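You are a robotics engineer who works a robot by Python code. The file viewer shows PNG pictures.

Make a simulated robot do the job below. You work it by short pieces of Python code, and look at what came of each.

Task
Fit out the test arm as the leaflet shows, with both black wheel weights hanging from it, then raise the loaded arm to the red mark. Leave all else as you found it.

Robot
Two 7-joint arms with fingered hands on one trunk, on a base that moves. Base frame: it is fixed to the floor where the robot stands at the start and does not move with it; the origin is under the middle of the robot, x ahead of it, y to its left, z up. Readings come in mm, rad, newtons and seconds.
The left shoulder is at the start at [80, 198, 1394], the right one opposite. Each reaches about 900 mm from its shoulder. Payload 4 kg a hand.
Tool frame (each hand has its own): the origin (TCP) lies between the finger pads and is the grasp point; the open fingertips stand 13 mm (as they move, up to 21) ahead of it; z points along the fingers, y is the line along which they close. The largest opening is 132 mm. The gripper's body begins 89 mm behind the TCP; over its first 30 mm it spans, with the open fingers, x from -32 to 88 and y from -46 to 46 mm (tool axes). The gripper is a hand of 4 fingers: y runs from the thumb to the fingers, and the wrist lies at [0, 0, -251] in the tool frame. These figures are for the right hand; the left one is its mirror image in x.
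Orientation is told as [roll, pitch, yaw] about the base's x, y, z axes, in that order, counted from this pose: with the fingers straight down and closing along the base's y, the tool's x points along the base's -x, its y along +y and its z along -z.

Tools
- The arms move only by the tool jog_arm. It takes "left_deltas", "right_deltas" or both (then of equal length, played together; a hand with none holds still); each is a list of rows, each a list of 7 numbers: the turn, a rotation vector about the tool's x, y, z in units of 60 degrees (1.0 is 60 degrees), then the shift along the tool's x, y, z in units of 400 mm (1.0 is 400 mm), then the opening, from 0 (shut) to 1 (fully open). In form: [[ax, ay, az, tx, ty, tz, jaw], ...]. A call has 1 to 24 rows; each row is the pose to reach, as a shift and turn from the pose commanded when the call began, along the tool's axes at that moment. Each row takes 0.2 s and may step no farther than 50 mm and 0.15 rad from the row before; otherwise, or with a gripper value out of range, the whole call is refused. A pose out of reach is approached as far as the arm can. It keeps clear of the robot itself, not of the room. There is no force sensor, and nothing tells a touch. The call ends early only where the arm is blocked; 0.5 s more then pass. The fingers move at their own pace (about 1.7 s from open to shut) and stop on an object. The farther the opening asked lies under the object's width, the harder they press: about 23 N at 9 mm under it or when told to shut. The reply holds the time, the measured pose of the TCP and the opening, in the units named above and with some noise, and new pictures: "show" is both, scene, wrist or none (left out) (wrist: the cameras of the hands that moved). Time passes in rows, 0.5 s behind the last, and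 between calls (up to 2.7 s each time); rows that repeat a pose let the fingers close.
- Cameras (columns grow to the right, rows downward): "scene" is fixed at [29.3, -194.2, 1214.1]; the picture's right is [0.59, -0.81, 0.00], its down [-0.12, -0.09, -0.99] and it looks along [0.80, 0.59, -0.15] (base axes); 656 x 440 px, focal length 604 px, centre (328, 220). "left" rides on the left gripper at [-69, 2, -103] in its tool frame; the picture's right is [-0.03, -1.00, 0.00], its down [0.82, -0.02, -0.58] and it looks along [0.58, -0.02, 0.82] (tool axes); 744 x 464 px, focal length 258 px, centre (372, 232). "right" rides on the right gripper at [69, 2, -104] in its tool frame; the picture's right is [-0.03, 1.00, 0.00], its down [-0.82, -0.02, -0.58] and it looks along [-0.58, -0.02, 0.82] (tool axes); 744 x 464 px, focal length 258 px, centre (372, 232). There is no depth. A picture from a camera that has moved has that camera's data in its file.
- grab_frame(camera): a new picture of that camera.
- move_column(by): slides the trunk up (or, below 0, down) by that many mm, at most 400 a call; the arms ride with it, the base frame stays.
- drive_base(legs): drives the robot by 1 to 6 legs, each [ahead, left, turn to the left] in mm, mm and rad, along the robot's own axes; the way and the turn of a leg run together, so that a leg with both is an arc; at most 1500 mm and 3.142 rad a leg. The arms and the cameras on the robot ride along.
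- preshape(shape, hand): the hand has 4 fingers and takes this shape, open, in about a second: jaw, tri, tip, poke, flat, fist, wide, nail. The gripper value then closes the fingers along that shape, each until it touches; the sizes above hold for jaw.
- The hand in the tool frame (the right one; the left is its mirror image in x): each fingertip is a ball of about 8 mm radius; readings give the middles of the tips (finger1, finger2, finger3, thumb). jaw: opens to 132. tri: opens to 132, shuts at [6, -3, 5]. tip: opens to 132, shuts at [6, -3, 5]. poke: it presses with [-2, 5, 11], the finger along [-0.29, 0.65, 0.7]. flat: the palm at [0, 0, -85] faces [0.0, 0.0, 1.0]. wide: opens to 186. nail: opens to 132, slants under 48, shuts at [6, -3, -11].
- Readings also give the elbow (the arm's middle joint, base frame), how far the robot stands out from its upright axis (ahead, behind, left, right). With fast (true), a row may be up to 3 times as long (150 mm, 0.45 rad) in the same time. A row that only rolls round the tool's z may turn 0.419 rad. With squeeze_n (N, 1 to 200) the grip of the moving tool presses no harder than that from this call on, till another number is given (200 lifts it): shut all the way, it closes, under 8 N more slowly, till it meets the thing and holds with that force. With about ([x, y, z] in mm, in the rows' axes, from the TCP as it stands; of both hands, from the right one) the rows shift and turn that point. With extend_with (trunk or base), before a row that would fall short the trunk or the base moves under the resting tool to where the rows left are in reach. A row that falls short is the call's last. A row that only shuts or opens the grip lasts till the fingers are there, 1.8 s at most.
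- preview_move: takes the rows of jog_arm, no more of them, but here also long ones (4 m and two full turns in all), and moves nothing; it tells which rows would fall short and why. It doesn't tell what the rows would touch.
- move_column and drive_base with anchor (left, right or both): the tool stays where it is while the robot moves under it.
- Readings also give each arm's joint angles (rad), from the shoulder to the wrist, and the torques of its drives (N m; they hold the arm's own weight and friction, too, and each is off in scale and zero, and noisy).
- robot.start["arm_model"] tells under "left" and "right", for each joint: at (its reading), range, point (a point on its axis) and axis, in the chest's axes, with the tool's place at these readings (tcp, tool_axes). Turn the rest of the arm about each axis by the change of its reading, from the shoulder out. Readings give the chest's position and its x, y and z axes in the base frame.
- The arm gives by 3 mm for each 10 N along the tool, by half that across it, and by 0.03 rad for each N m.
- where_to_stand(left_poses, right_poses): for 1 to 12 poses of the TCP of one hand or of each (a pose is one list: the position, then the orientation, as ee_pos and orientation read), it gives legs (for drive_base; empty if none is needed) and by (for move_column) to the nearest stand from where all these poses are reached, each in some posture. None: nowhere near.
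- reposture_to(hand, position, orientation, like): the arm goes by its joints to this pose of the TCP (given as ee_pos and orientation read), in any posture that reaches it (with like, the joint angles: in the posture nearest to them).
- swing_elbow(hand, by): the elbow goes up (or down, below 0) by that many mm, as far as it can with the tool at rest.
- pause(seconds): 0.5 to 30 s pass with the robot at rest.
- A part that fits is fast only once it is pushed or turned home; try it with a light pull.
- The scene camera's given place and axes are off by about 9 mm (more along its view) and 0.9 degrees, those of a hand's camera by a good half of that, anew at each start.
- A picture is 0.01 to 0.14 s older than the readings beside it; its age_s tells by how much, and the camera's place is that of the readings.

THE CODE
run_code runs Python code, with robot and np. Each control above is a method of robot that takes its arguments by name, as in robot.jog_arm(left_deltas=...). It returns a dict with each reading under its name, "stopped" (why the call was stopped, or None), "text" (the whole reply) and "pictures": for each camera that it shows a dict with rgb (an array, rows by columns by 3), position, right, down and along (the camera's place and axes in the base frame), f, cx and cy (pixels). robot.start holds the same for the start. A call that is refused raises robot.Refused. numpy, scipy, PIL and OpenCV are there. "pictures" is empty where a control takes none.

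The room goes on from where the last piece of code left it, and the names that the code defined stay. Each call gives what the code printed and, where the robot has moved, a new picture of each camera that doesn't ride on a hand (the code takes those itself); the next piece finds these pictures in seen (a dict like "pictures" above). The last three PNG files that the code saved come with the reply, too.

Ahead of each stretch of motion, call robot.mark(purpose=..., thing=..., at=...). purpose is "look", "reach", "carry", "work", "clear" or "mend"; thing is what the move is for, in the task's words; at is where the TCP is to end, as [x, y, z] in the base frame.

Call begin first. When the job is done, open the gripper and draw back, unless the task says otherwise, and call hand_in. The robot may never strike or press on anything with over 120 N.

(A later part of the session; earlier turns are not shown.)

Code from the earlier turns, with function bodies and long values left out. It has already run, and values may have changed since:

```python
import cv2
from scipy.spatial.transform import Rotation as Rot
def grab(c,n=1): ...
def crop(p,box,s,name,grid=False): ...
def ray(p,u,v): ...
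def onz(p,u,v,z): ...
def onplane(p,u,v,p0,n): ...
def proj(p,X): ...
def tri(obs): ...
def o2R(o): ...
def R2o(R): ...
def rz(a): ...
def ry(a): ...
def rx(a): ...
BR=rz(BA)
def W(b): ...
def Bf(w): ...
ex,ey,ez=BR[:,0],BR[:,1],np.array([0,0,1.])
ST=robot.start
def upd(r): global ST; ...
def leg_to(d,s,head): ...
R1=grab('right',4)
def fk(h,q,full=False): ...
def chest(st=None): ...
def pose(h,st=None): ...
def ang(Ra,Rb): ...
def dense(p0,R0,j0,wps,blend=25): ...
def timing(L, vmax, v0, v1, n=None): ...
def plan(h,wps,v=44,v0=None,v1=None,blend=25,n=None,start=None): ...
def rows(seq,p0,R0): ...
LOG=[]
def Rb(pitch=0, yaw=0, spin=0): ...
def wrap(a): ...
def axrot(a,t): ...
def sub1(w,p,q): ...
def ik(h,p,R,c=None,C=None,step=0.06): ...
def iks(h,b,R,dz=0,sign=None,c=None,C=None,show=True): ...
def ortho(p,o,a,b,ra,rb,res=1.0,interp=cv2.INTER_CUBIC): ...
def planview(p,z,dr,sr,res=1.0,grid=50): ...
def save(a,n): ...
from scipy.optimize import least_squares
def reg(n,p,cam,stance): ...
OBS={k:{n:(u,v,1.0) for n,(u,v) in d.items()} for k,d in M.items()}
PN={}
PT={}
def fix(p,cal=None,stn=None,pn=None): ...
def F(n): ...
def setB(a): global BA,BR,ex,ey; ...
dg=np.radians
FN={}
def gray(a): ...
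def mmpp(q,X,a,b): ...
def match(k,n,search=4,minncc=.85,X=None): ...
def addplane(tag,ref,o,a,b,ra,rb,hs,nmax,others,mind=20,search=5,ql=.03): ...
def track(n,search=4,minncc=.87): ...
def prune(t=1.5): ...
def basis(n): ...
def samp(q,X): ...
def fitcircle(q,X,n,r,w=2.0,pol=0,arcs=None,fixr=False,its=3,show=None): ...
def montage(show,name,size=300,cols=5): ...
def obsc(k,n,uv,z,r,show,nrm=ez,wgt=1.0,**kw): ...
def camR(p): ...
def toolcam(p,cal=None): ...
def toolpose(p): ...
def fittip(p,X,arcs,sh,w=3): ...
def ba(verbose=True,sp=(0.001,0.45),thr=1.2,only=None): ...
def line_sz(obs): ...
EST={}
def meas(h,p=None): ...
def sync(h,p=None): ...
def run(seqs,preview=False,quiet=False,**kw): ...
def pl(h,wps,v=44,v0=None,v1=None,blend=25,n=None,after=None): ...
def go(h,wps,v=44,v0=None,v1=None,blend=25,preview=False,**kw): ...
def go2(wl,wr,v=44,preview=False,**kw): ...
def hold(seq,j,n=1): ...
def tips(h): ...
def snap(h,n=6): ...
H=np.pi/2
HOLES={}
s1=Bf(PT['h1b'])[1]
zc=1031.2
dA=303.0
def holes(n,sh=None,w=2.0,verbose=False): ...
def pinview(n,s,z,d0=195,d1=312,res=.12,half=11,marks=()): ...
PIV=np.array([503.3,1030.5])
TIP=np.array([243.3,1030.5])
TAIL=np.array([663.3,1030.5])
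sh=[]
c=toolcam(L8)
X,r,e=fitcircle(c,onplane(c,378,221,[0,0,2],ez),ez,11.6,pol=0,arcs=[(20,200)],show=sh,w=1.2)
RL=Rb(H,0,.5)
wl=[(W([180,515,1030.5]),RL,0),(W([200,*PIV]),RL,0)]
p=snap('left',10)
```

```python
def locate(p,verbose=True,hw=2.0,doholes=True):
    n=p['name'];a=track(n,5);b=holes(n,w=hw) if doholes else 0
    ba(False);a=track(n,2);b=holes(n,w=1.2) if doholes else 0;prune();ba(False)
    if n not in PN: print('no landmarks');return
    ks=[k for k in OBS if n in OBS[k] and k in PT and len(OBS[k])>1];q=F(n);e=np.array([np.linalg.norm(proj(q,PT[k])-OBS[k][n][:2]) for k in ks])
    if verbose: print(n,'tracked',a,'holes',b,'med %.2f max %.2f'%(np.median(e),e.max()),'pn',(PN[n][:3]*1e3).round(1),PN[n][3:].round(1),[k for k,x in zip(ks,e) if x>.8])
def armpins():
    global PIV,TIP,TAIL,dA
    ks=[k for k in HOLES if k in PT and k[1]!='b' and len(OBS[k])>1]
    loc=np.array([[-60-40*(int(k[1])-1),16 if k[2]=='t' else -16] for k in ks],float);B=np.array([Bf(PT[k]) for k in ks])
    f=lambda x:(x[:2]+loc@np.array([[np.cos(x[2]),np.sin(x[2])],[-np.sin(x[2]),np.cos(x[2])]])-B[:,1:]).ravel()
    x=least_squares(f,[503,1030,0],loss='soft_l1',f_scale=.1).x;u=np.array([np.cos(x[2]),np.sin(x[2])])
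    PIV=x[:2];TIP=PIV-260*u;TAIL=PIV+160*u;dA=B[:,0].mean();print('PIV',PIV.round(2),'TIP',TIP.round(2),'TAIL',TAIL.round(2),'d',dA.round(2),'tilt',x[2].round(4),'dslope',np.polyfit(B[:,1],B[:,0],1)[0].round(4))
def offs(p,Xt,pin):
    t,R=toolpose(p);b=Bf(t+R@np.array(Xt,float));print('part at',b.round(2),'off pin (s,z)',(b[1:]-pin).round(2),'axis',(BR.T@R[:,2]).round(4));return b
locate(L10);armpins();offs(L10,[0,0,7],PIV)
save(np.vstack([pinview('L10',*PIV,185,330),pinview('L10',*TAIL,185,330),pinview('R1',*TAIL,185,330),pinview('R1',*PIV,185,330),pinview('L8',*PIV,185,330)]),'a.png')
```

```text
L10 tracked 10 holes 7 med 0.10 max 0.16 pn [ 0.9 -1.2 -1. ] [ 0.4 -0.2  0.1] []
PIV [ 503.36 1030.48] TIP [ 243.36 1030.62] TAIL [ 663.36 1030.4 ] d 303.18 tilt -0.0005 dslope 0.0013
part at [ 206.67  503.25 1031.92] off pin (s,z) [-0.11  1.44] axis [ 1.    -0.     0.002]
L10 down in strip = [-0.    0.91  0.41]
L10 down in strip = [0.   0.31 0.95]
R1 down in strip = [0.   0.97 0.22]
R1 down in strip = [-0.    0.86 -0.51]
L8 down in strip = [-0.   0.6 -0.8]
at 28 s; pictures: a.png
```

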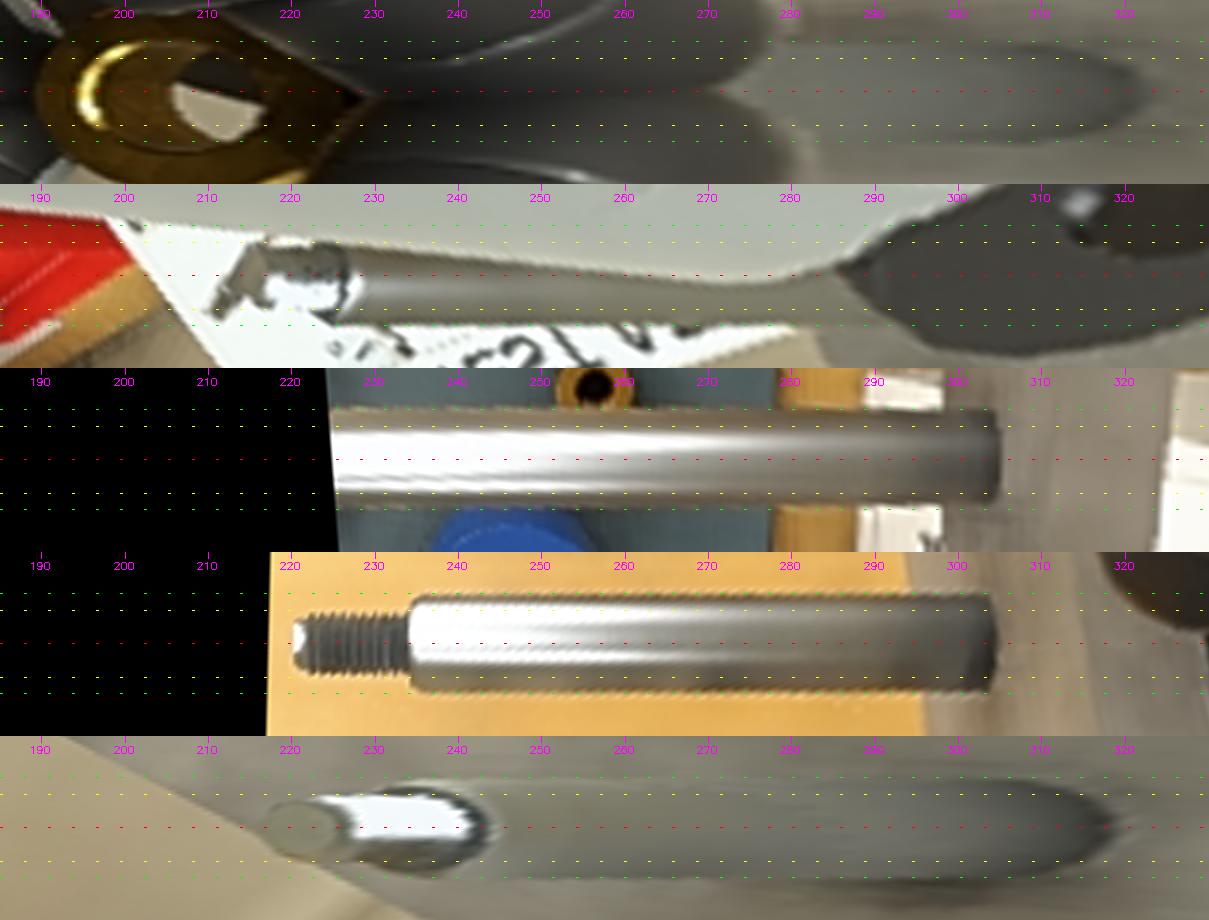

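```python
sync('left',L10)
go('left',[(W([205,*PIV]),RL,0),(W([218.8,*PIV]),RL,0)],v=7,v0=5,v1=3,blend=3)
p=snap('left',10);locate(p);offs(p,[0,0,7],PIV)
def endview(p,pin,d,half=20,res=.05,rs=(4,6,12)):
    q=F(p['name']);im=ortho(q,W([d,*pin]),-ey,-ez,(-half,half),(-half,half),res);im=(255*(im/255.)**.65).astype(np.uint8)
    for r in rs:
        for t in np.linspace(0,2*np.pi,36,endpoint=False): cv2.circle(im,(int((half+r*np.cos(t))/res),int((half+r*np.sin(t))/res)),1,(0,255,0),-1)
    return im
save(endview(p,PIV,220.8),'a.png')
```

```text
sync left [-0.3 -0.1  1.4] [-0.  -1.7 -0.1]
left at [ 219.7  503.7 1030.2] err [ 0.9  0.4 -0.3] rot [-1. -3. -2.] grip 0.0 q [-0.98  0.01  0.44  1.72 -0.86 -1.3   2.32] t 29.0
pic L11
L11 tracked 10 holes 7 med 0.09 max 0.19 pn [1.2 0.2 0.9] [-0.7 -0.5  0.6] []
part at [ 226.5   503.57 1030.73] off pin (s,z) [0.21 0.25] axis [ 1.    -0.002  0.003]
at 29 s; pictures: scene, a.png
```

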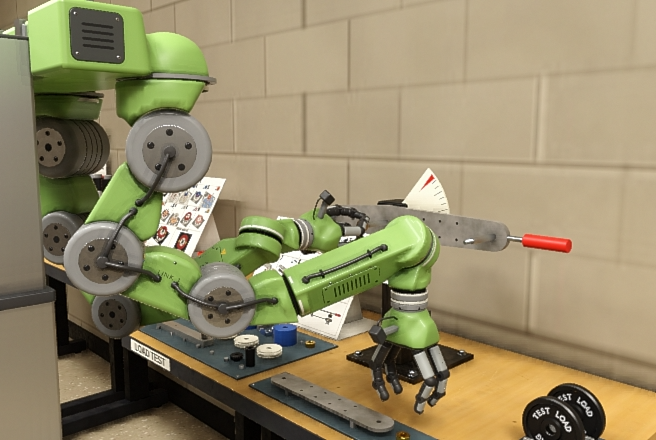

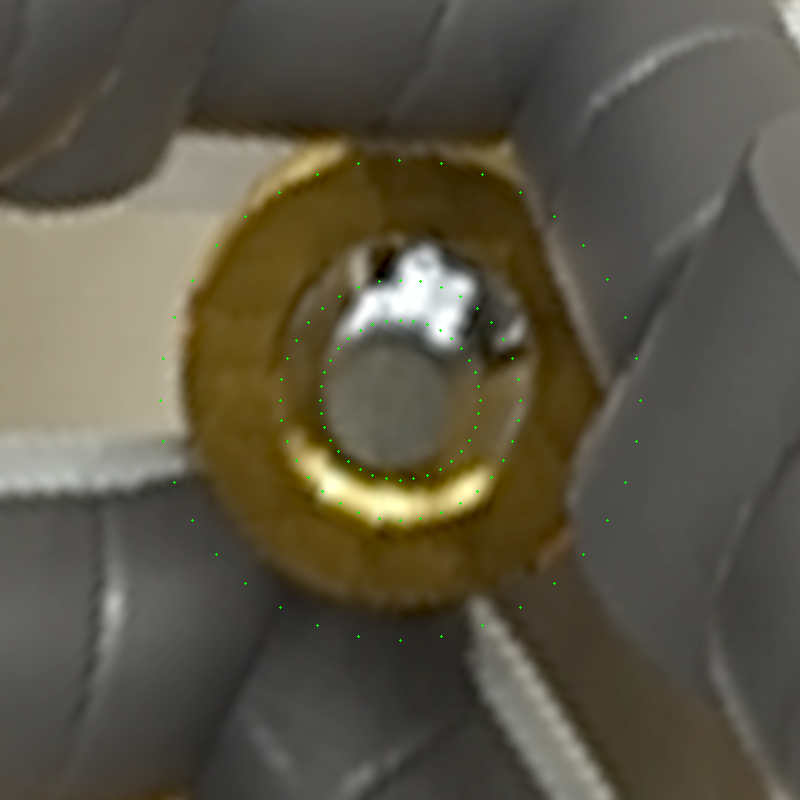

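```python
sync('left',L11)
tg=PIV+[.2,-.3]
s=pl('left',[(W([230,*tg]),RL,0)],v=3.5,v0=2,v1=3.5)
s=pl('left',[(W([284,*tg]),RL,0)],v=16,v0=8,v1=6,after=s)
s=pl('left',[(W([293,*tg]),RL,0)],v=3.5,v0=3.5,v1=2,after=s)
run({'left':s});tips('left');print(ST['left_joint torques'],LOG[-2]['left_joint torques'])
p=snap('left',10);locate(p);offs(p,[0,0,12.3],PIV)
crop(p,(0,0,744,464),2,'a.png',50);save(endview(p,PIV,293.2),'b.png')
```

```text
sync left [0.7 0.2 0.2] [-0.4 -2.7 -2. ]
left at [ 289.8  503.6 1030.5] err [-3.2  0.1  0.3] rot [-1. -5. -2.] grip 0.0 q [-0.83  0.14  0.4   1.57 -0.84 -1.14  2.27] t 32.1
left tips [[-18.6, 5.3, 5.1], [17.7, 3.8, 4.9], [18.2, -4.9, 5.2], [-18.7, -4.4, 4.9]] w 0.0
[2.35, 17.08, 14.84, 9.29, -1.04, 0.73, 0.04] [0.34, 13.51, 13.86, 9.11, -1.07, 0.42, 0.04]
pic L12
L12 tracked 6 holes 5 med 0.05 max 0.19 pn [ 1.3 -0.5 -0.4] [-0.3 -0.1 -0.4] []
part at [ 301.66  503.99 1030.51] off pin (s,z) [0.63 0.02] axis [ 1.    -0.002  0.004]
at 32 s; pictures: scene, a.png, b.png
```

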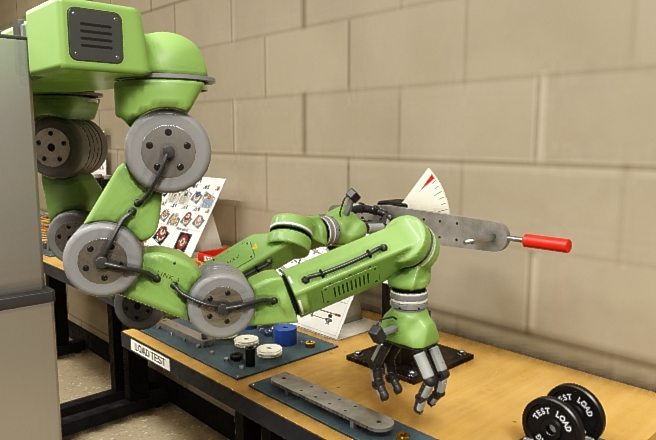

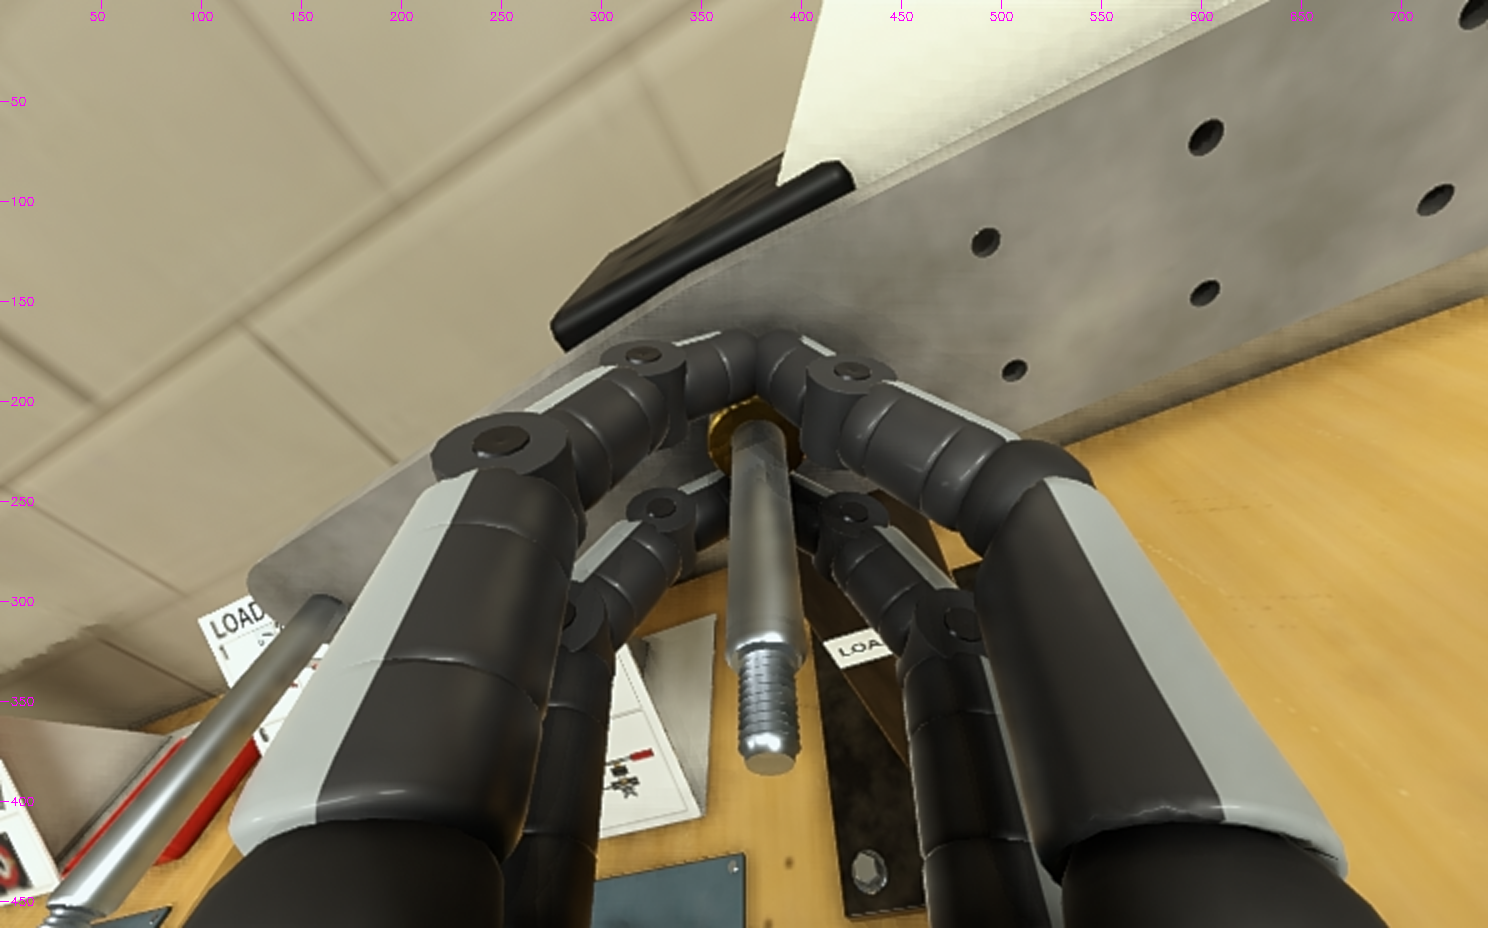

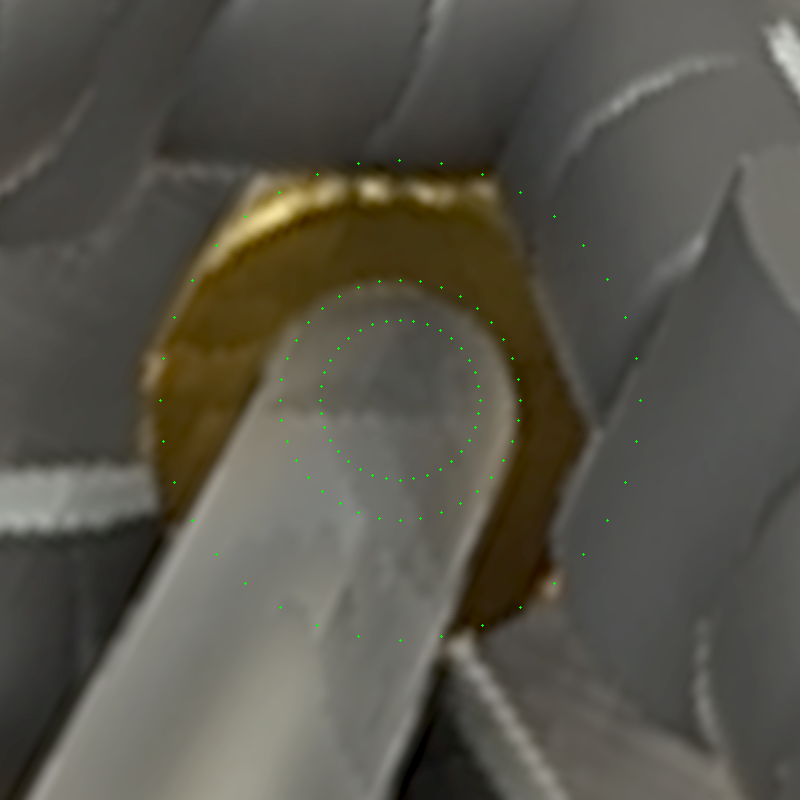

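```python
robot.mark(purpose='clear',thing='brass bush',at=W([190,*PIV]).tolist())
s=[(W([290,*tg]),RL,.16),(W([289.5,*tg]),RL,.16)]
s=pl('left',[(W([190,*tg]),RL,.2),(W([165,620,1020]),Rb(dg(85),0,.4),.35),(W([150,800,920]),Rb(dg(40),0,.15),.5),(W([155,903,790]),Rb(0),.53)],v=44,v0=8,after=s)
k=next(i for i,x in enumerate(s) if Bf(x[0])[0]<195)+1
robot.mark(purpose='reach',thing='white pulley',at=W([155,903,726]).tolist())
run({'left':s});tips('left')
p=snap('left');locate(p,doholes=False);crop(p,(0,0,744,464),2,'a.png',50)
save(planview(F('R9'),724.8,(35,125),(230,400),.15,10),'b.png')
```

```text
left at [154.7 902.2 788.1] err [-0.3 -0.8 -1.9] rot [-1. -5.  4.] grip 69.4 q [ 0.22 -0.29  1.15  1.11  1.06 -2.59  2.43] t 37.5
left tips [[-17.8, 42.9, 5.2], [18.2, 43.2, 4.8], [18.2, -41.8, 4.3], [-18.8, -42.9, 5.1]] w 69.4
pic L13
no landmarks
at 38 s; pictures: scene, a.png, b.png
```

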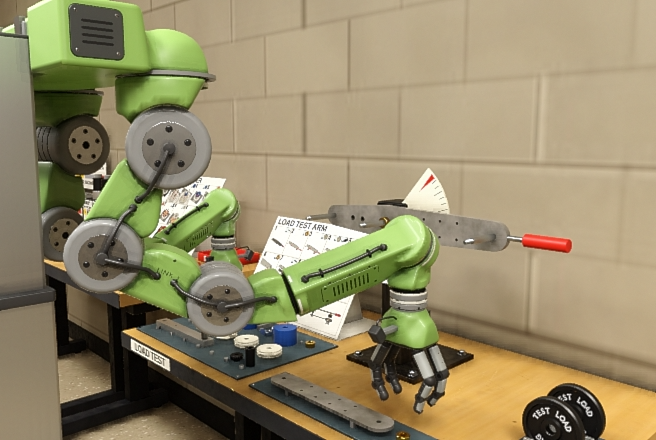

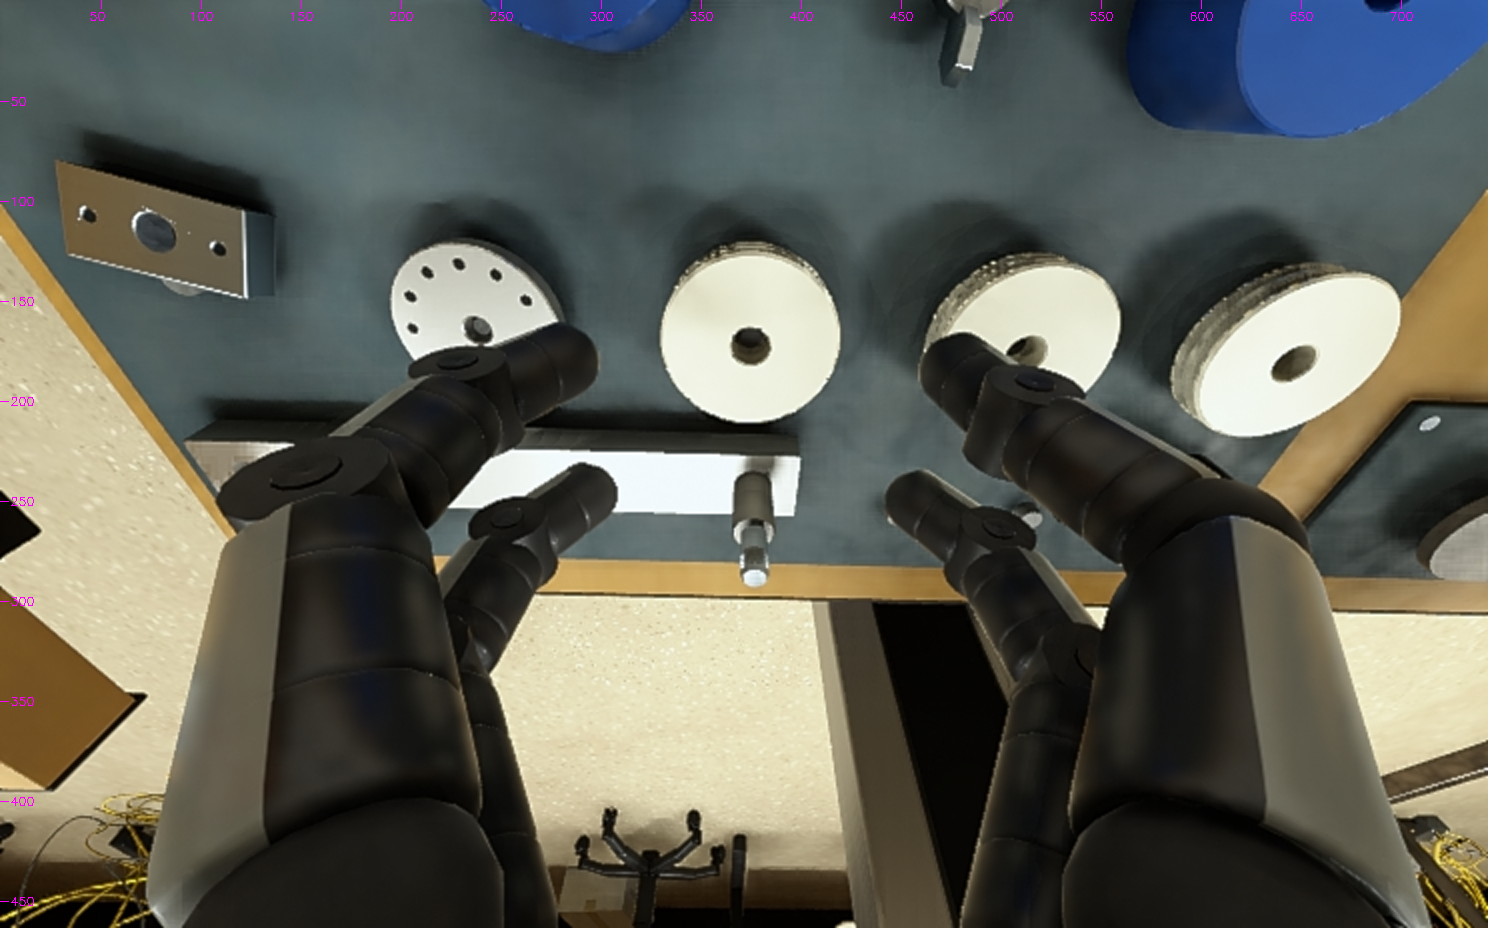

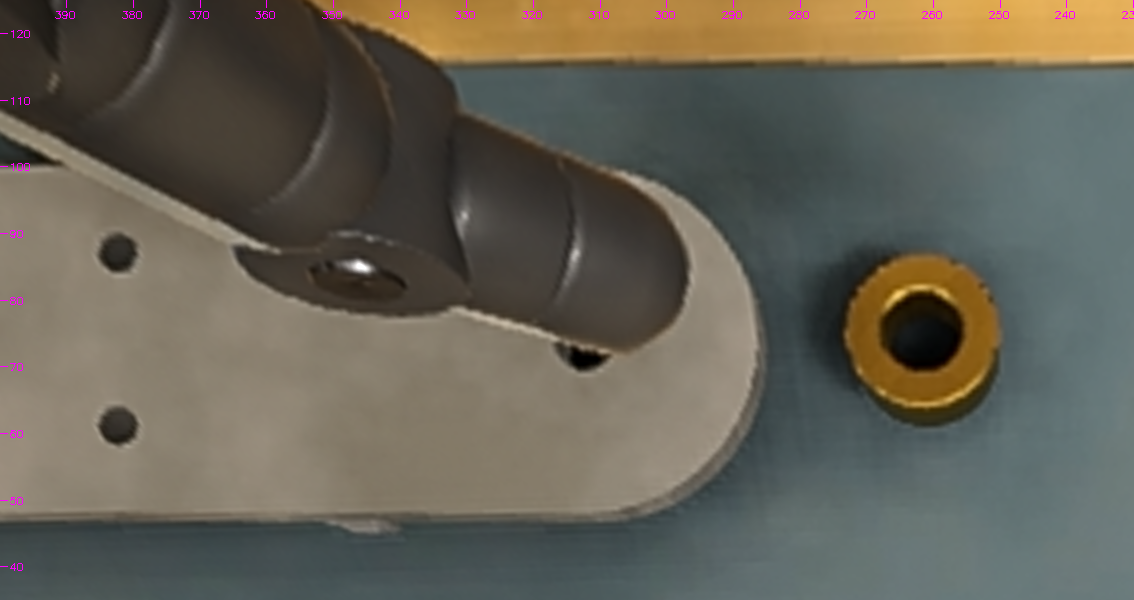

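```python
sync('right',R9)
b1=Bf(PT['bush1']);RR=Rb(0,dg(5))
robot.mark(purpose='reach',thing='brass bush',at=W([b1[0],b1[1]-4,719.5]).tolist())
s=pl('right',[(W([b1[0],b1[1]-.5,736]),RR,.085)],v=16,v1=6);s=[(p,R,.085) for p,R,j in s]
run({'right':s});tips('right')
p=snap('right');crop(p,(250,110,510,300),5,'a.png',20)
sh=[];obsc('bush1',p['name'],proj(F(p['name']),PT['bush1']),716,11.8,sh,pol=-1,arcs=[(-20,200)]);obsc('nut1',p['name'],proj(F(p['name']),PT['nut1']),719,4.3,sh,pol=1)
locate(p,doholes=False);montage(sh,'b.png')
t,R=toolpose(p);print(Bf(t),Bf(PT['bush1']),R.T@(PT['bush1']-t))
```

```text
sync right [ 1.3 -1.2 -1.3] [-1.1 -5.6 -4.1]
right at [ 78.4 263.  737.3] err [-0.3  1.   1.3] rot [0. 3. 1.] grip 12.4 q [ 0.45 -0.52  1.28  1.05  2.31  2.28  0.18] t 39.0
right tips [[17.5, 5.2, 0.7], [-17.8, 6.3, 1.8], [-18.3, -6.4, 2.1], [17.9, -8.6, 2.3]] w 12.4
pic R14
bush1 R14 [ 80.  263.1 716. ] r 11.74 e 0.15
nut1 R14 [ 81.2 123.7 719. ] r 4.43 e 0.05
R14 tracked 4 holes 0 med 0.17 max 0.67 pn [0.3 0.3 0. ] [ 0.1 -0.1 -0.8] []
[ 78.298 262.836 736.902] [ 78.43  262.74  717.528] [-0.19  -0.123 19.373]
at 39 s; pictures: scene, a.png, b.png
```

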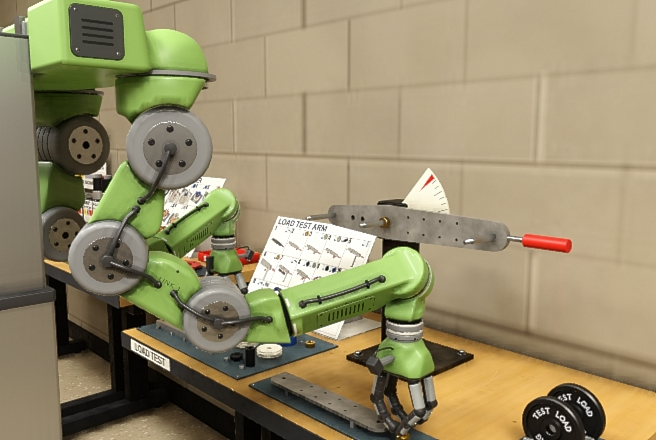

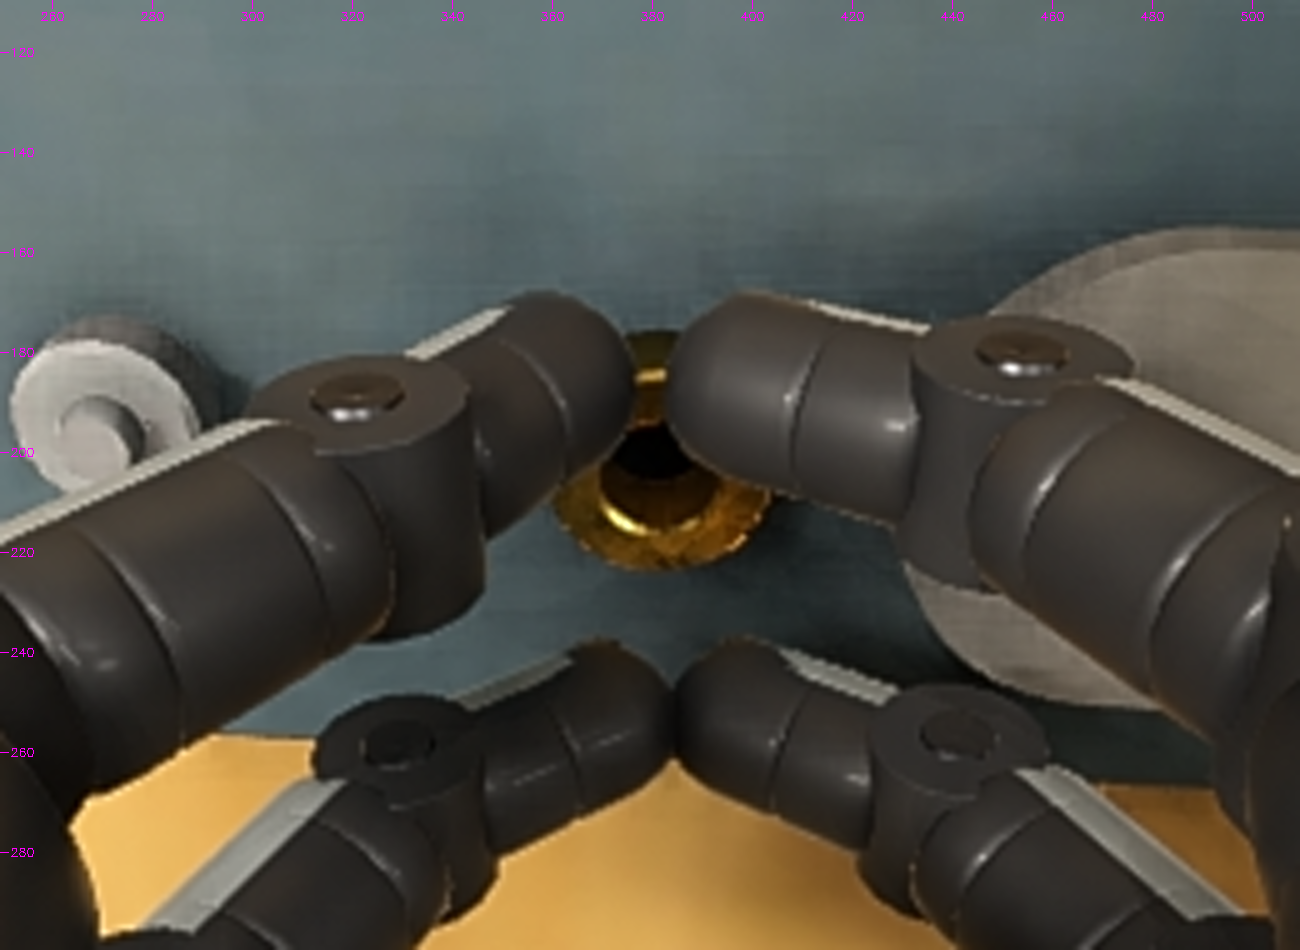

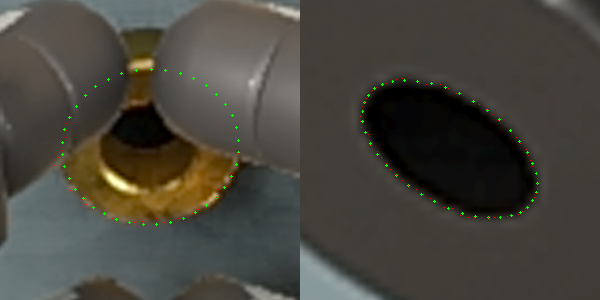

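```python
r=upd(robot.pause(seconds=.5));tips('right');print(r['clock'],Bf(r['right_ee_pos']),r['right_joint torques'])
p=grab('right',4);crop(p,(250,110,510,300),5,'a.png',20)
```

```text
right tips [[18.2, 13.1, 5.3], [-17.0, 13.4, 5.2], [-18.5, -13.0, 4.6], [17.6, -12.3, 5.0]] w 11.0
39.5 [ 78.411 263.109 737.1  ] [-0.26, 8.11, 12.54, 6.83, -0.06, 0.17, 0.21]
at 39 s; pictures: scene, a.png
```

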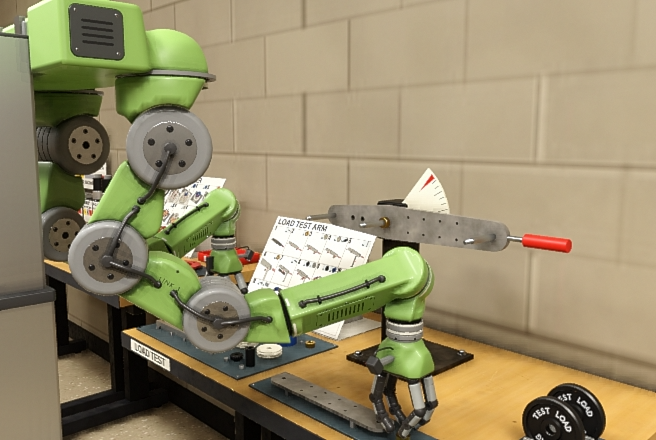

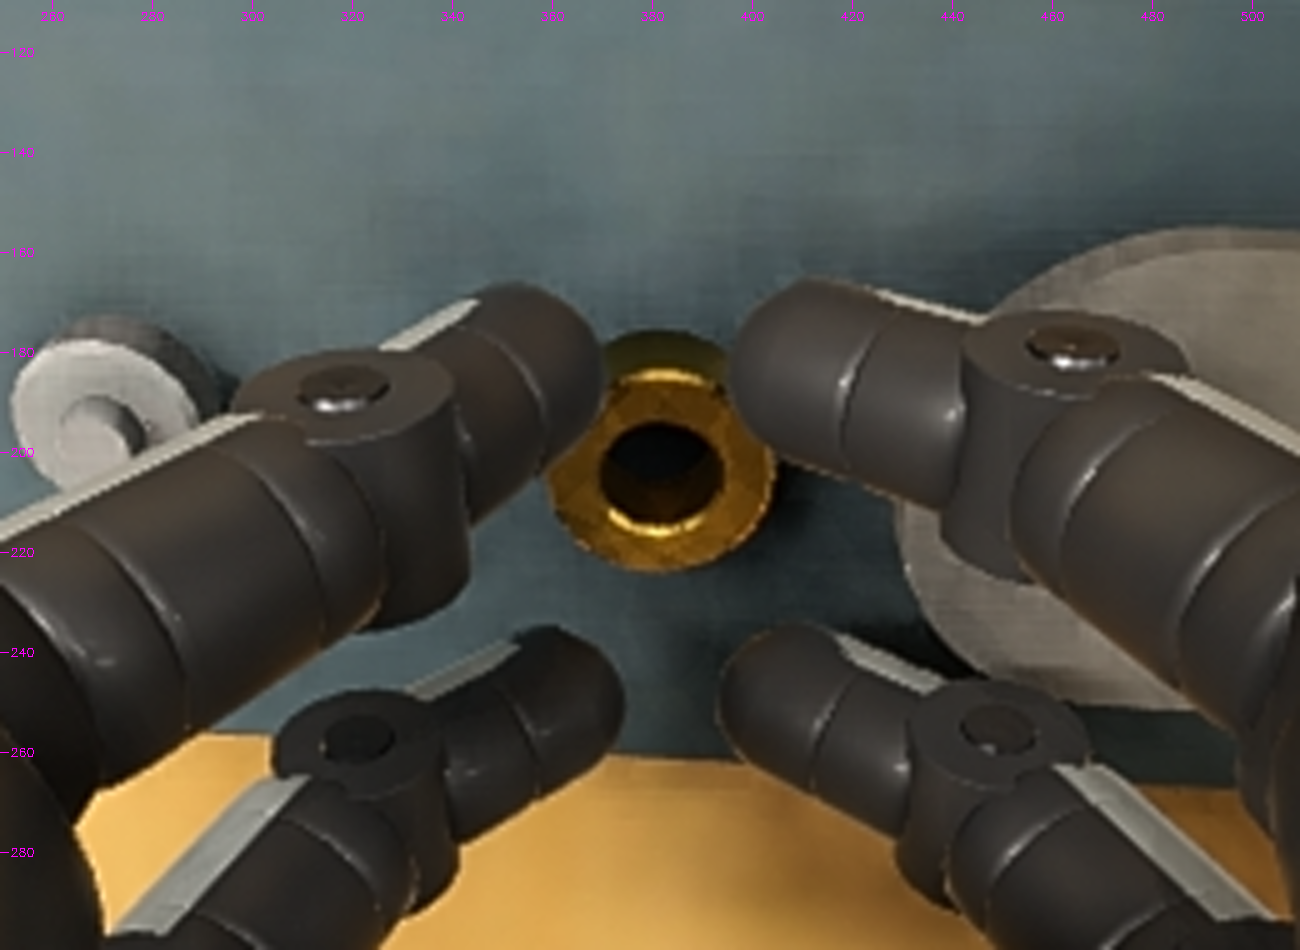

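```python
sync('right',R14);b1=Bf(PT['bush1'])
s=pl('right',[(W([b1[0],b1[1]-.5,727]),RR,.085),(W([b1[0]+.35,b1[1]-4,720.2]),RR,.085)],v=5,v0=4,v1=2.5,blend=2)
s=hold(s,.085);s=hold(s,0,3)
run({'right':s});tips('right')
robot.mark(purpose='carry',thing='brass bush',at=W([290,*TIP]).tolist())
go('right',[(W([b1[0],b1[1]-8,760]),RR,0)],v=14,v0=5,v1=10);tips('right')
p=snap('right');crop(p,(290,120,520,290),5,'a.png',20)
```

```text
sync right [-0.4  0.9  0.9] [0.5 3.5 1.2]
right at [ 78.4 259.6 720.6] err [-0.4  0.8  0.4] rot [-1.  2.  1.] grip 0.0 q [ 0.46 -0.49  1.22  1.05  2.35  2.22  0.21] t 41.8
right tips [[17.9, 5.6, 4.7], [-18.1, 5.0, 4.8], [-17.6, -5.2, 5.1], [19.1, -4.0, 5.1]] w 0.0
right at [ 77.4 255.2 760.5] err [-1.   0.4  0.5] rot [-2.  0.  1.] grip 0.0 q [ 0.47 -0.52  1.34  1.04  2.26  2.35  0.11] t 43.2
right tips [[17.9, 5.6, 4.7], [-18.1, 5.0, 4.8], [-17.6, -5.2, 5.1], [19.1, -4.0, 5.1]] w 0.0
pic R15
at 43 s; pictures: scene, a.png
```

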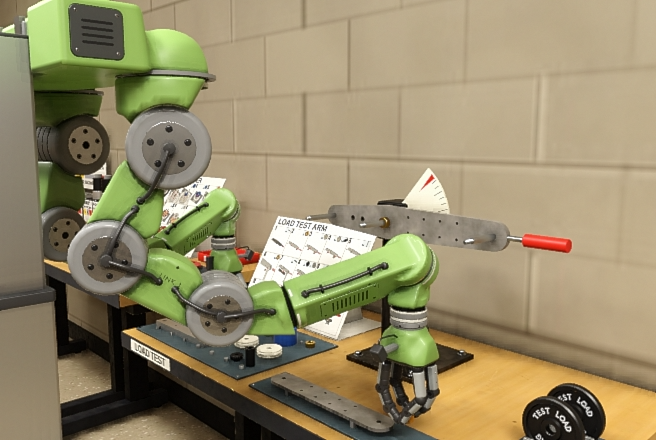

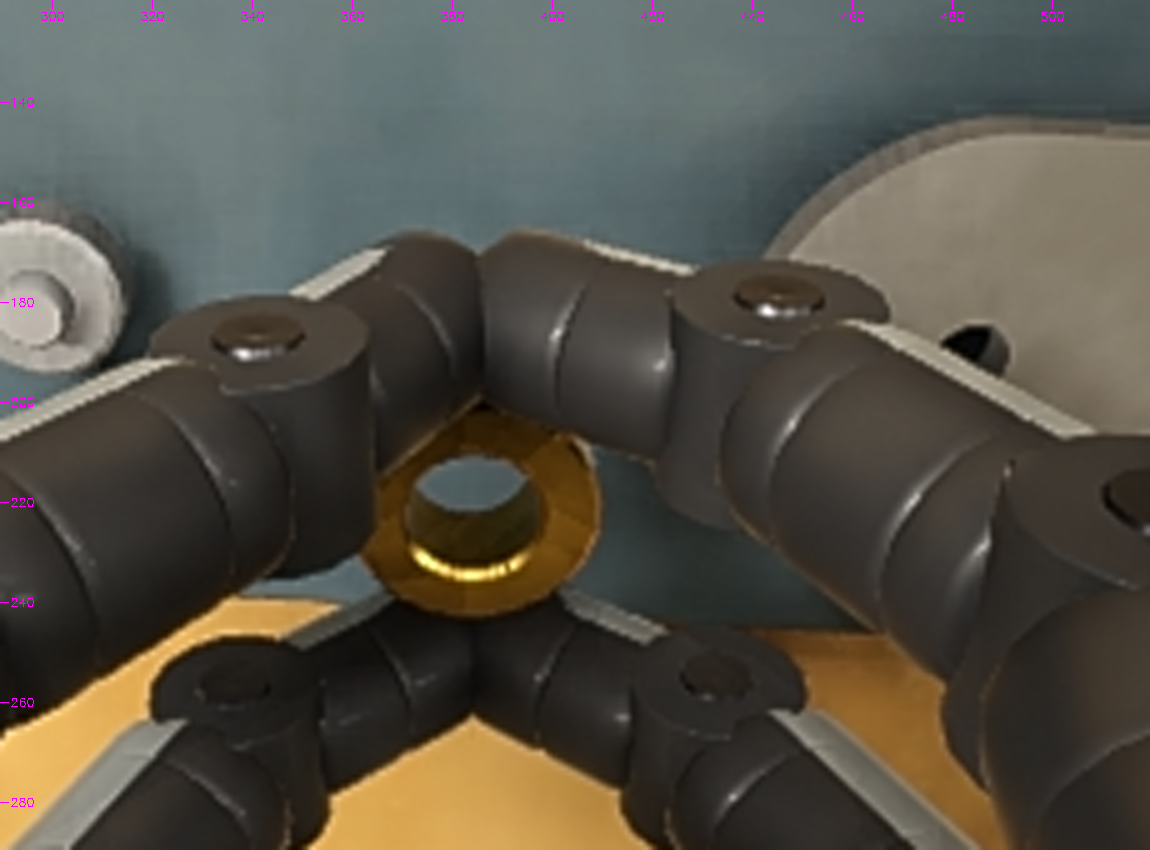

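```python
c=toolcam(R15);sh=[]
X,r,e=fitcircle(c,onplane(c,384.5,222,[0,0,2],ez),ez,11.6,pol=0,arcs=[(-30,150)],show=sh,w=1.5);print(X,r);montage(sh,'b.png')
def fkw(h,q):
    c,C=chest();t,R,pts,_=fk(h,q,True);return c+C@t,C@R,c+pts@C.T
q0=np.array(ST['right_joint angles'])
RB=Rb(H,0,np.pi)
for tb in [(165,300,1031),(150,243,1031)]:
  o=iks('right',tb,RB,sign=-1);qB=o[o[:,8].argmax()][:7]
  a=fkw('right',q0)[0];b=fkw('right',qB)[0];u=(b-a)/np.linalg.norm(b-a)
  for t in np.linspace(0,1,9):
    p,R,pts=fkw('right',q0+(qB-q0)*t);d=p-a;print(t,Bf(p).round(),'dev',np.linalg.norm(d-u*np.clip(d@u,0,np.linalg.norm(b-a))).round(),'wrist',Bf(pts[5]).round(),'cam',Bf(p+R@[69,2,-103]).round())
```

```text
[0.092 0.562 2.   ] 11.893390202396006
right (165, 300, 1031) n 6 f 1.92..2.22 [ 0.64 -0.76  0.79  2.08  1.25 -0.96  1.01  2.1   0.39]
0.0 [ 75. 253. 761.] dev 0.0 wrist [  75.  254. 1012.] cam [  6. 249. 864.]
0.125 [ 71. 141. 786.] dev 115.0 wrist [  58.  254. 1010.] cam [ -3. 180. 877.]
0.25 [ 74.  59. 857.] dev 209.0 wrist [  39.  257. 1009.] cam [ -8. 127. 921.]
0.375 [ 84.  24. 953.] dev 262.0 wrist [  20.  260. 1009.] cam [ -8. 101. 984.]
0.5 [ 104.   40. 1046.] dev 264.0 wrist [  -0.  266. 1010.] cam [  -0.  107. 1050.]
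0.625 [ 130.   96. 1109.] dev 222.0 wrist [ -21.  272. 1013.] cam [  15.  141. 1104.]
0.75 [ 156.  173. 1128.] dev 160.0 wrist [ -43.  280. 1018.] cam [  34.  193. 1133.]
0.875 [ 172.  248. 1098.] dev 85.0 wrist [ -64.  290. 1023.] cam [  53.  250. 1131.]
1.0 [ 165.  300. 1031.] dev 0.0 wrist [ -86.  300. 1031.] cam [  62.  298. 1100.]
right (150, 243, 1031) n 8 f 1.86..2.28 [ 0.88 -0.57  0.67  2.06  1.48 -1.2   1.04  2.16  0.5 ]
0.0 [ 75. 253. 761.] dev 0.0 wrist [  75.  254. 1012.] cam [  6. 249. 864.]
0.125 [ 74. 129. 788.] dev 124.0 wrist [  56.  244. 1011.] cam [ -2. 169. 878.]
0.25 [ 75.  36. 864.] dev 215.0 wrist [  35.  236. 1011.] cam [ -9. 106. 923.]
0.375 [ 80.  -7. 964.] dev 258.0 wrist [  14.  231. 1012.] cam [-13.  71. 988.]
0.5 [  93.    3. 1060.] dev 249.0 wrist [  -9.  228. 1014.] cam [ -11.   70. 1057.]
0.625 [ 115.   55. 1125.] dev 213.0 wrist [ -32.  228. 1016.] cam [  -0.   99. 1112.]
0.75 [ 140.  128. 1141.] dev 160.0 wrist [ -55.  231. 1020.] cam [  18.  146. 1140.]
0.875 [ 157.  197. 1105.] dev 88.0 wrist [ -78.  236. 1025.] cam [  37.  198. 1135.]
1.0 [ 151.  243. 1031.] dev 0.0 wrist [-101.  243. 1031.] cam [  48.  241. 1100.]
at 43 s; pictures: b.png
```

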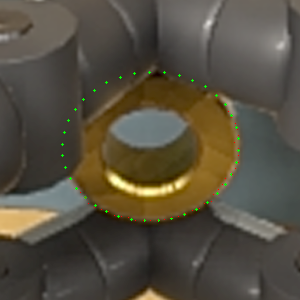

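```python
qA=np.array([.62,-.62,1.02,1.6,2.3,.8,.4])
o=iks('right',(168,250,1031),RB,sign=-1);qB=o[o[:,8].argmax()][:7]
pA,RA,_=fkw('right',qA);print(Bf(pA),R2o(RA))
for t in np.linspace(0,1,6):
    p,R,pts=fkw('right',qA+(qB-qA)*t);print(t,Bf(p).round(),'wrist',Bf(pts[5]).round())
sync('right')
wr=[(W([100,235,850]),Rot.from_matrix([EST['right'][1],RA]).mean([.6,.4]).as_matrix(),0),(pA,RA,0)]
s=pl('right',wr)
for p,R,j in s:
    o=ik('right',p,R);o=o[o[:,5]>0] if len(o) else o
    print(Bf(p).round(),o[o[:,8].argmax()].round(2) if len(o) else None)
run({'right':s},preview=True)
```

```text
right (168, 250, 1031) n 8 f 1.86..2.28 [ 0.8  -0.55  0.68  2.04  1.4  -1.14  1.05  2.16  0.53]
[116.311  38.564 977.005] [-1.426 -0.034  0.362]
0.0 [116.  39. 977.] wrist [ -12.  252. 1013.]
0.2 [ 114.   48. 1073.] wrist [ -26.  249. 1016.]
0.4 [ 125.   98. 1136.] wrist [ -40.  248. 1019.]
0.6000000000000001 [ 147.  166. 1149.] wrist [ -54.  248. 1023.]
0.8 [ 167.  223. 1109.] wrist [ -69.  248. 1026.]
1.0 [ 169.  250. 1031.] wrist [ -83.  250. 1031.]
sync right [-1.   0.4  0.5] [-2.   0.5  1.5]
[ 80. 253. 770.] [ 0.44 -0.49  1.24  1.17  2.19  2.4   0.08  1.92  0.42]
[ 85. 249. 789.] [ 0.39 -0.53  1.24  1.27  2.13  2.36  0.1   1.98  0.42]
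[ 90. 244. 810.] [ 0.33 -0.56  1.22  1.38  2.05  2.32  0.12  2.04  0.44]
[ 95. 239. 831.] [ 0.27 -0.56  1.16  1.5   1.97  2.28  0.13  2.1   0.5 ]
[100. 230. 851.] [ 0.23 -0.53  1.06  1.63  1.9   2.23  0.12  2.16  0.6 ]
[103. 205. 870.] [ 0.24 -0.45  0.89  1.78  1.88  2.14  0.09  2.22  0.7 ]
[105. 177. 888.] [ 0.28 -0.46  0.86  1.82  1.94  1.96  0.13  2.22  0.69]
[107. 149. 906.] [ 0.33 -0.45  0.8   1.87  1.99  1.77  0.16  2.22  0.69]
[109. 121. 924.] [ 0.39 -0.41  0.69  1.93  2.06  1.59  0.18  2.22  0.63]
[112.  93. 942.] [ 0.46 -0.48  0.77  1.86  2.15  1.33  0.25  2.16  0.68]
[114.  65. 960.] [ 0.54 -0.52  0.83  1.78  2.24  1.08  0.31  2.1   0.63]
[116.  47. 972.] [ 0.59 -0.57  0.94  1.68  2.28  0.9   0.36  2.04  0.58]
[116.  39. 977.] [ 0.62 -0.54  0.89  1.69  2.32  0.84  0.35  2.04  0.55]
13 rows: every row is in reach
at 43 s; pictures: scene
```

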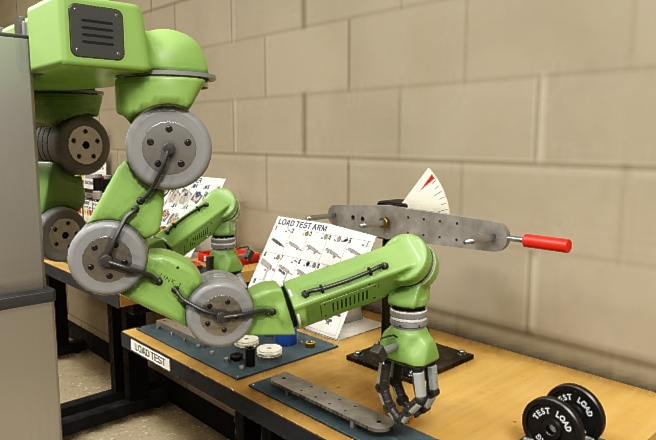

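```python
run({'right':s})
r=upd(robot.reposture_to(hand='right',position=W([168,250,1031]).tolist(),orientation=R2o(RB).tolist(),like=qB.tolist()))
print(Bf(r['right_ee_pos']),r['right_joint angles'],r['clock']);tips('right')
EST['right']=(W([168,250,1031]),RB)
p=snap('right',8);locate(p);armpins();offs(p,[0,0,7],TIP);crop(p,(0,0,744,464),2,'a.png',50)
```

```text
right at [117.3  38.3 976.6] err [ 1.  -0.3 -0.4] rot [ 5. -1.  5.] grip 0.0 q [ 0.63 -0.57  0.94  1.67  2.35  0.84  0.33] t 46.2
solution.py:74: UserWarning: Gimbal lock detected. Setting third angle to zero since it is not possible to uniquely determine all angles.
Traceback (most recent call last):
  File "code40", line 3, in <module>
    r=upd(robot.reposture_to(hand='right',position=W([168,250,1031]).tolist(),orientation=R2o(RB).tolist(),like=qB.tolist()))
          ~~~~~~~~~~~~~~~~~~^^^^^^^^^^^^^^^^^^^^^^^^^^^^^^^^^^^^^^^^^^^^^^^^^^^^^^^^^^^^^^^^^^^^^^^^^^^^^^^^^^^^^^^^^^^^^^^^
Refused: it found no way there; nothing moved
at 46 s; pictures: scene
```

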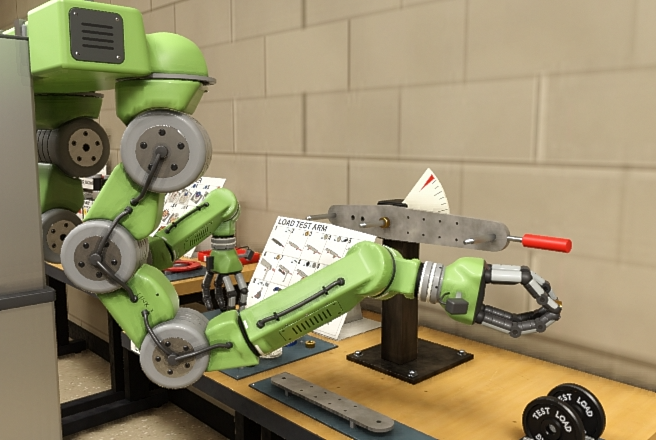

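```python
import warnings;warnings.filterwarnings('ignore')
print(R2o(RB),ang(o2R(R2o(RB)),RB))
sync('right')
qA=np.array(ST['right_joint angles']);pa,Ra,_=fkw('right',qA);dp=EST['right'][0]-pa
qB2=qB.copy()
wr=[]
for t in np.linspace(0,1,9)[1:]:
    p,R,_=fkw('right',qA+(qB2-qA)*t);wr.append((p+dp*(1-t),R,0))
s=pl('right',wr,v=36,blend=8)
r=run({'right':s},preview=True);print(r['text'])
print({k:v for k,v in r.items() if k not in('text','pictures')})
```

```text
[-2.967  1.571  0.   ] 4.56129901958024e-16
sync right [ 1.  -0.3 -0.4] [ 4.9 -1.4  4.6]
22 rows: every row is in reach
every row is in reach
right fingertips at the last pose, as now bent (base frame): [[962.0, 237.0, 1045.0], [962.0, 237.0, 1009.0], [964.0, 247.0, 1009.0], [964.0, 246.0, 1046.0]]
{'stopped': None, 'every row is in reach': '', 'right fingertips at the last pose, as now bent (base frame)': [[962.0, 237.0, 1045.0], [962.0, 237.0, 1009.0], [964.0, 247.0, 1009.0], [964.0, 246.0, 1046.0]]}
at 46 s; pictures: scene
```

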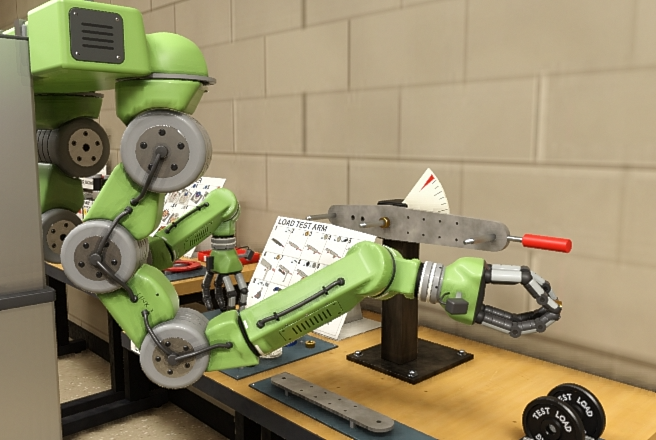

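```python
run({'right':s});tips('right')
p=snap('right',8);locate(p);armpins();offs(p,[0,0,7],TIP);crop(p,(0,0,744,464),2,'a.png',50)
```

```text
STOPPED: stopped in row 17 (right hand): the arm was blocked; the commanded pose is now the measured one
clock: 51.1
left_ee_pos: [1058.6, 886.9, 787.8]
left_orientation: [-0.002, -0.007, -0.171]
left_grip_width: 69.4
left_shape: tri
left_fingertips: [[-17.8, 42.9, 5.2], [18.2, 43.2, 4.8], [18.2, -41.8, 4.3], [-18.8, -42.9, 5.1]]
left_joint angles: [0.22, -0.326, 1.253, 1.031, 1.026, -2.55, 2.398]
left_joint torques: [0.4, 11.14, 15.19, 9.28, -0.13, 0.2, 0.01]
left_elbow: [757.9, 879.8, 960.1]
right_ee_pos: [927.0, 177.2, 1145.2]
right_orientation: [-2.445, 0.865, 0.34]
right_grip_width: 0.0
right_shape: jaw
right_fingertips: [[17.9, 5.6, 4.7], [-18.1, 5.0, 4.8], [-17.6, -5.2, 5.1], [19.1, -4.0, 5.1]]
right_joint angles: [0.745, -0.689, 0.96, 1.791, 1.871, -0.452, 0.651]
right_joint torques: [0.38, 5.21, 10.57, 7.56, 0.36, 0.29, 0.22]
right_elbow: [566.2, 508.0, 907.9]
right joints allow a turn about the tool's z of: [0.0, -4.189]
trunk travel left (down, up): [-600.0, 240.0]
robot x, y, heading: [542.2, 696.3, -0.197]
stands out: [566.0, 275.0, 355.0, 483.0]
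chest position: [544.1, 698.9, 1190.0]
chest axes: [[0.9812, -0.1932, -0.0014], [0.1932, 0.9812, 0.0001], [0.0014, -0.0004, 1.0]]
stopped in row 17 (right hand): the arm was blocked; the commanded pose is now the measured one
Traceback (most recent call last):
  File "code42", line 2, in <module>
    run({'right':s});tips('right')
    ~~~^^^^^^^^^^^^^
  File "code23", line 25, in run
    print(r['text']); raise RuntimeError('stopped: '+str(r['stopped']))
                      ^^^^^^^^^^^^^^^^^^^^^^^^^^^^^^^^^^^^^^^^^^^^^^^^^
RuntimeError: stopped: stopped in row 17 (right hand): the arm was blocked; the commanded pose is now the measured one
at 51 s; pictures: scene
```

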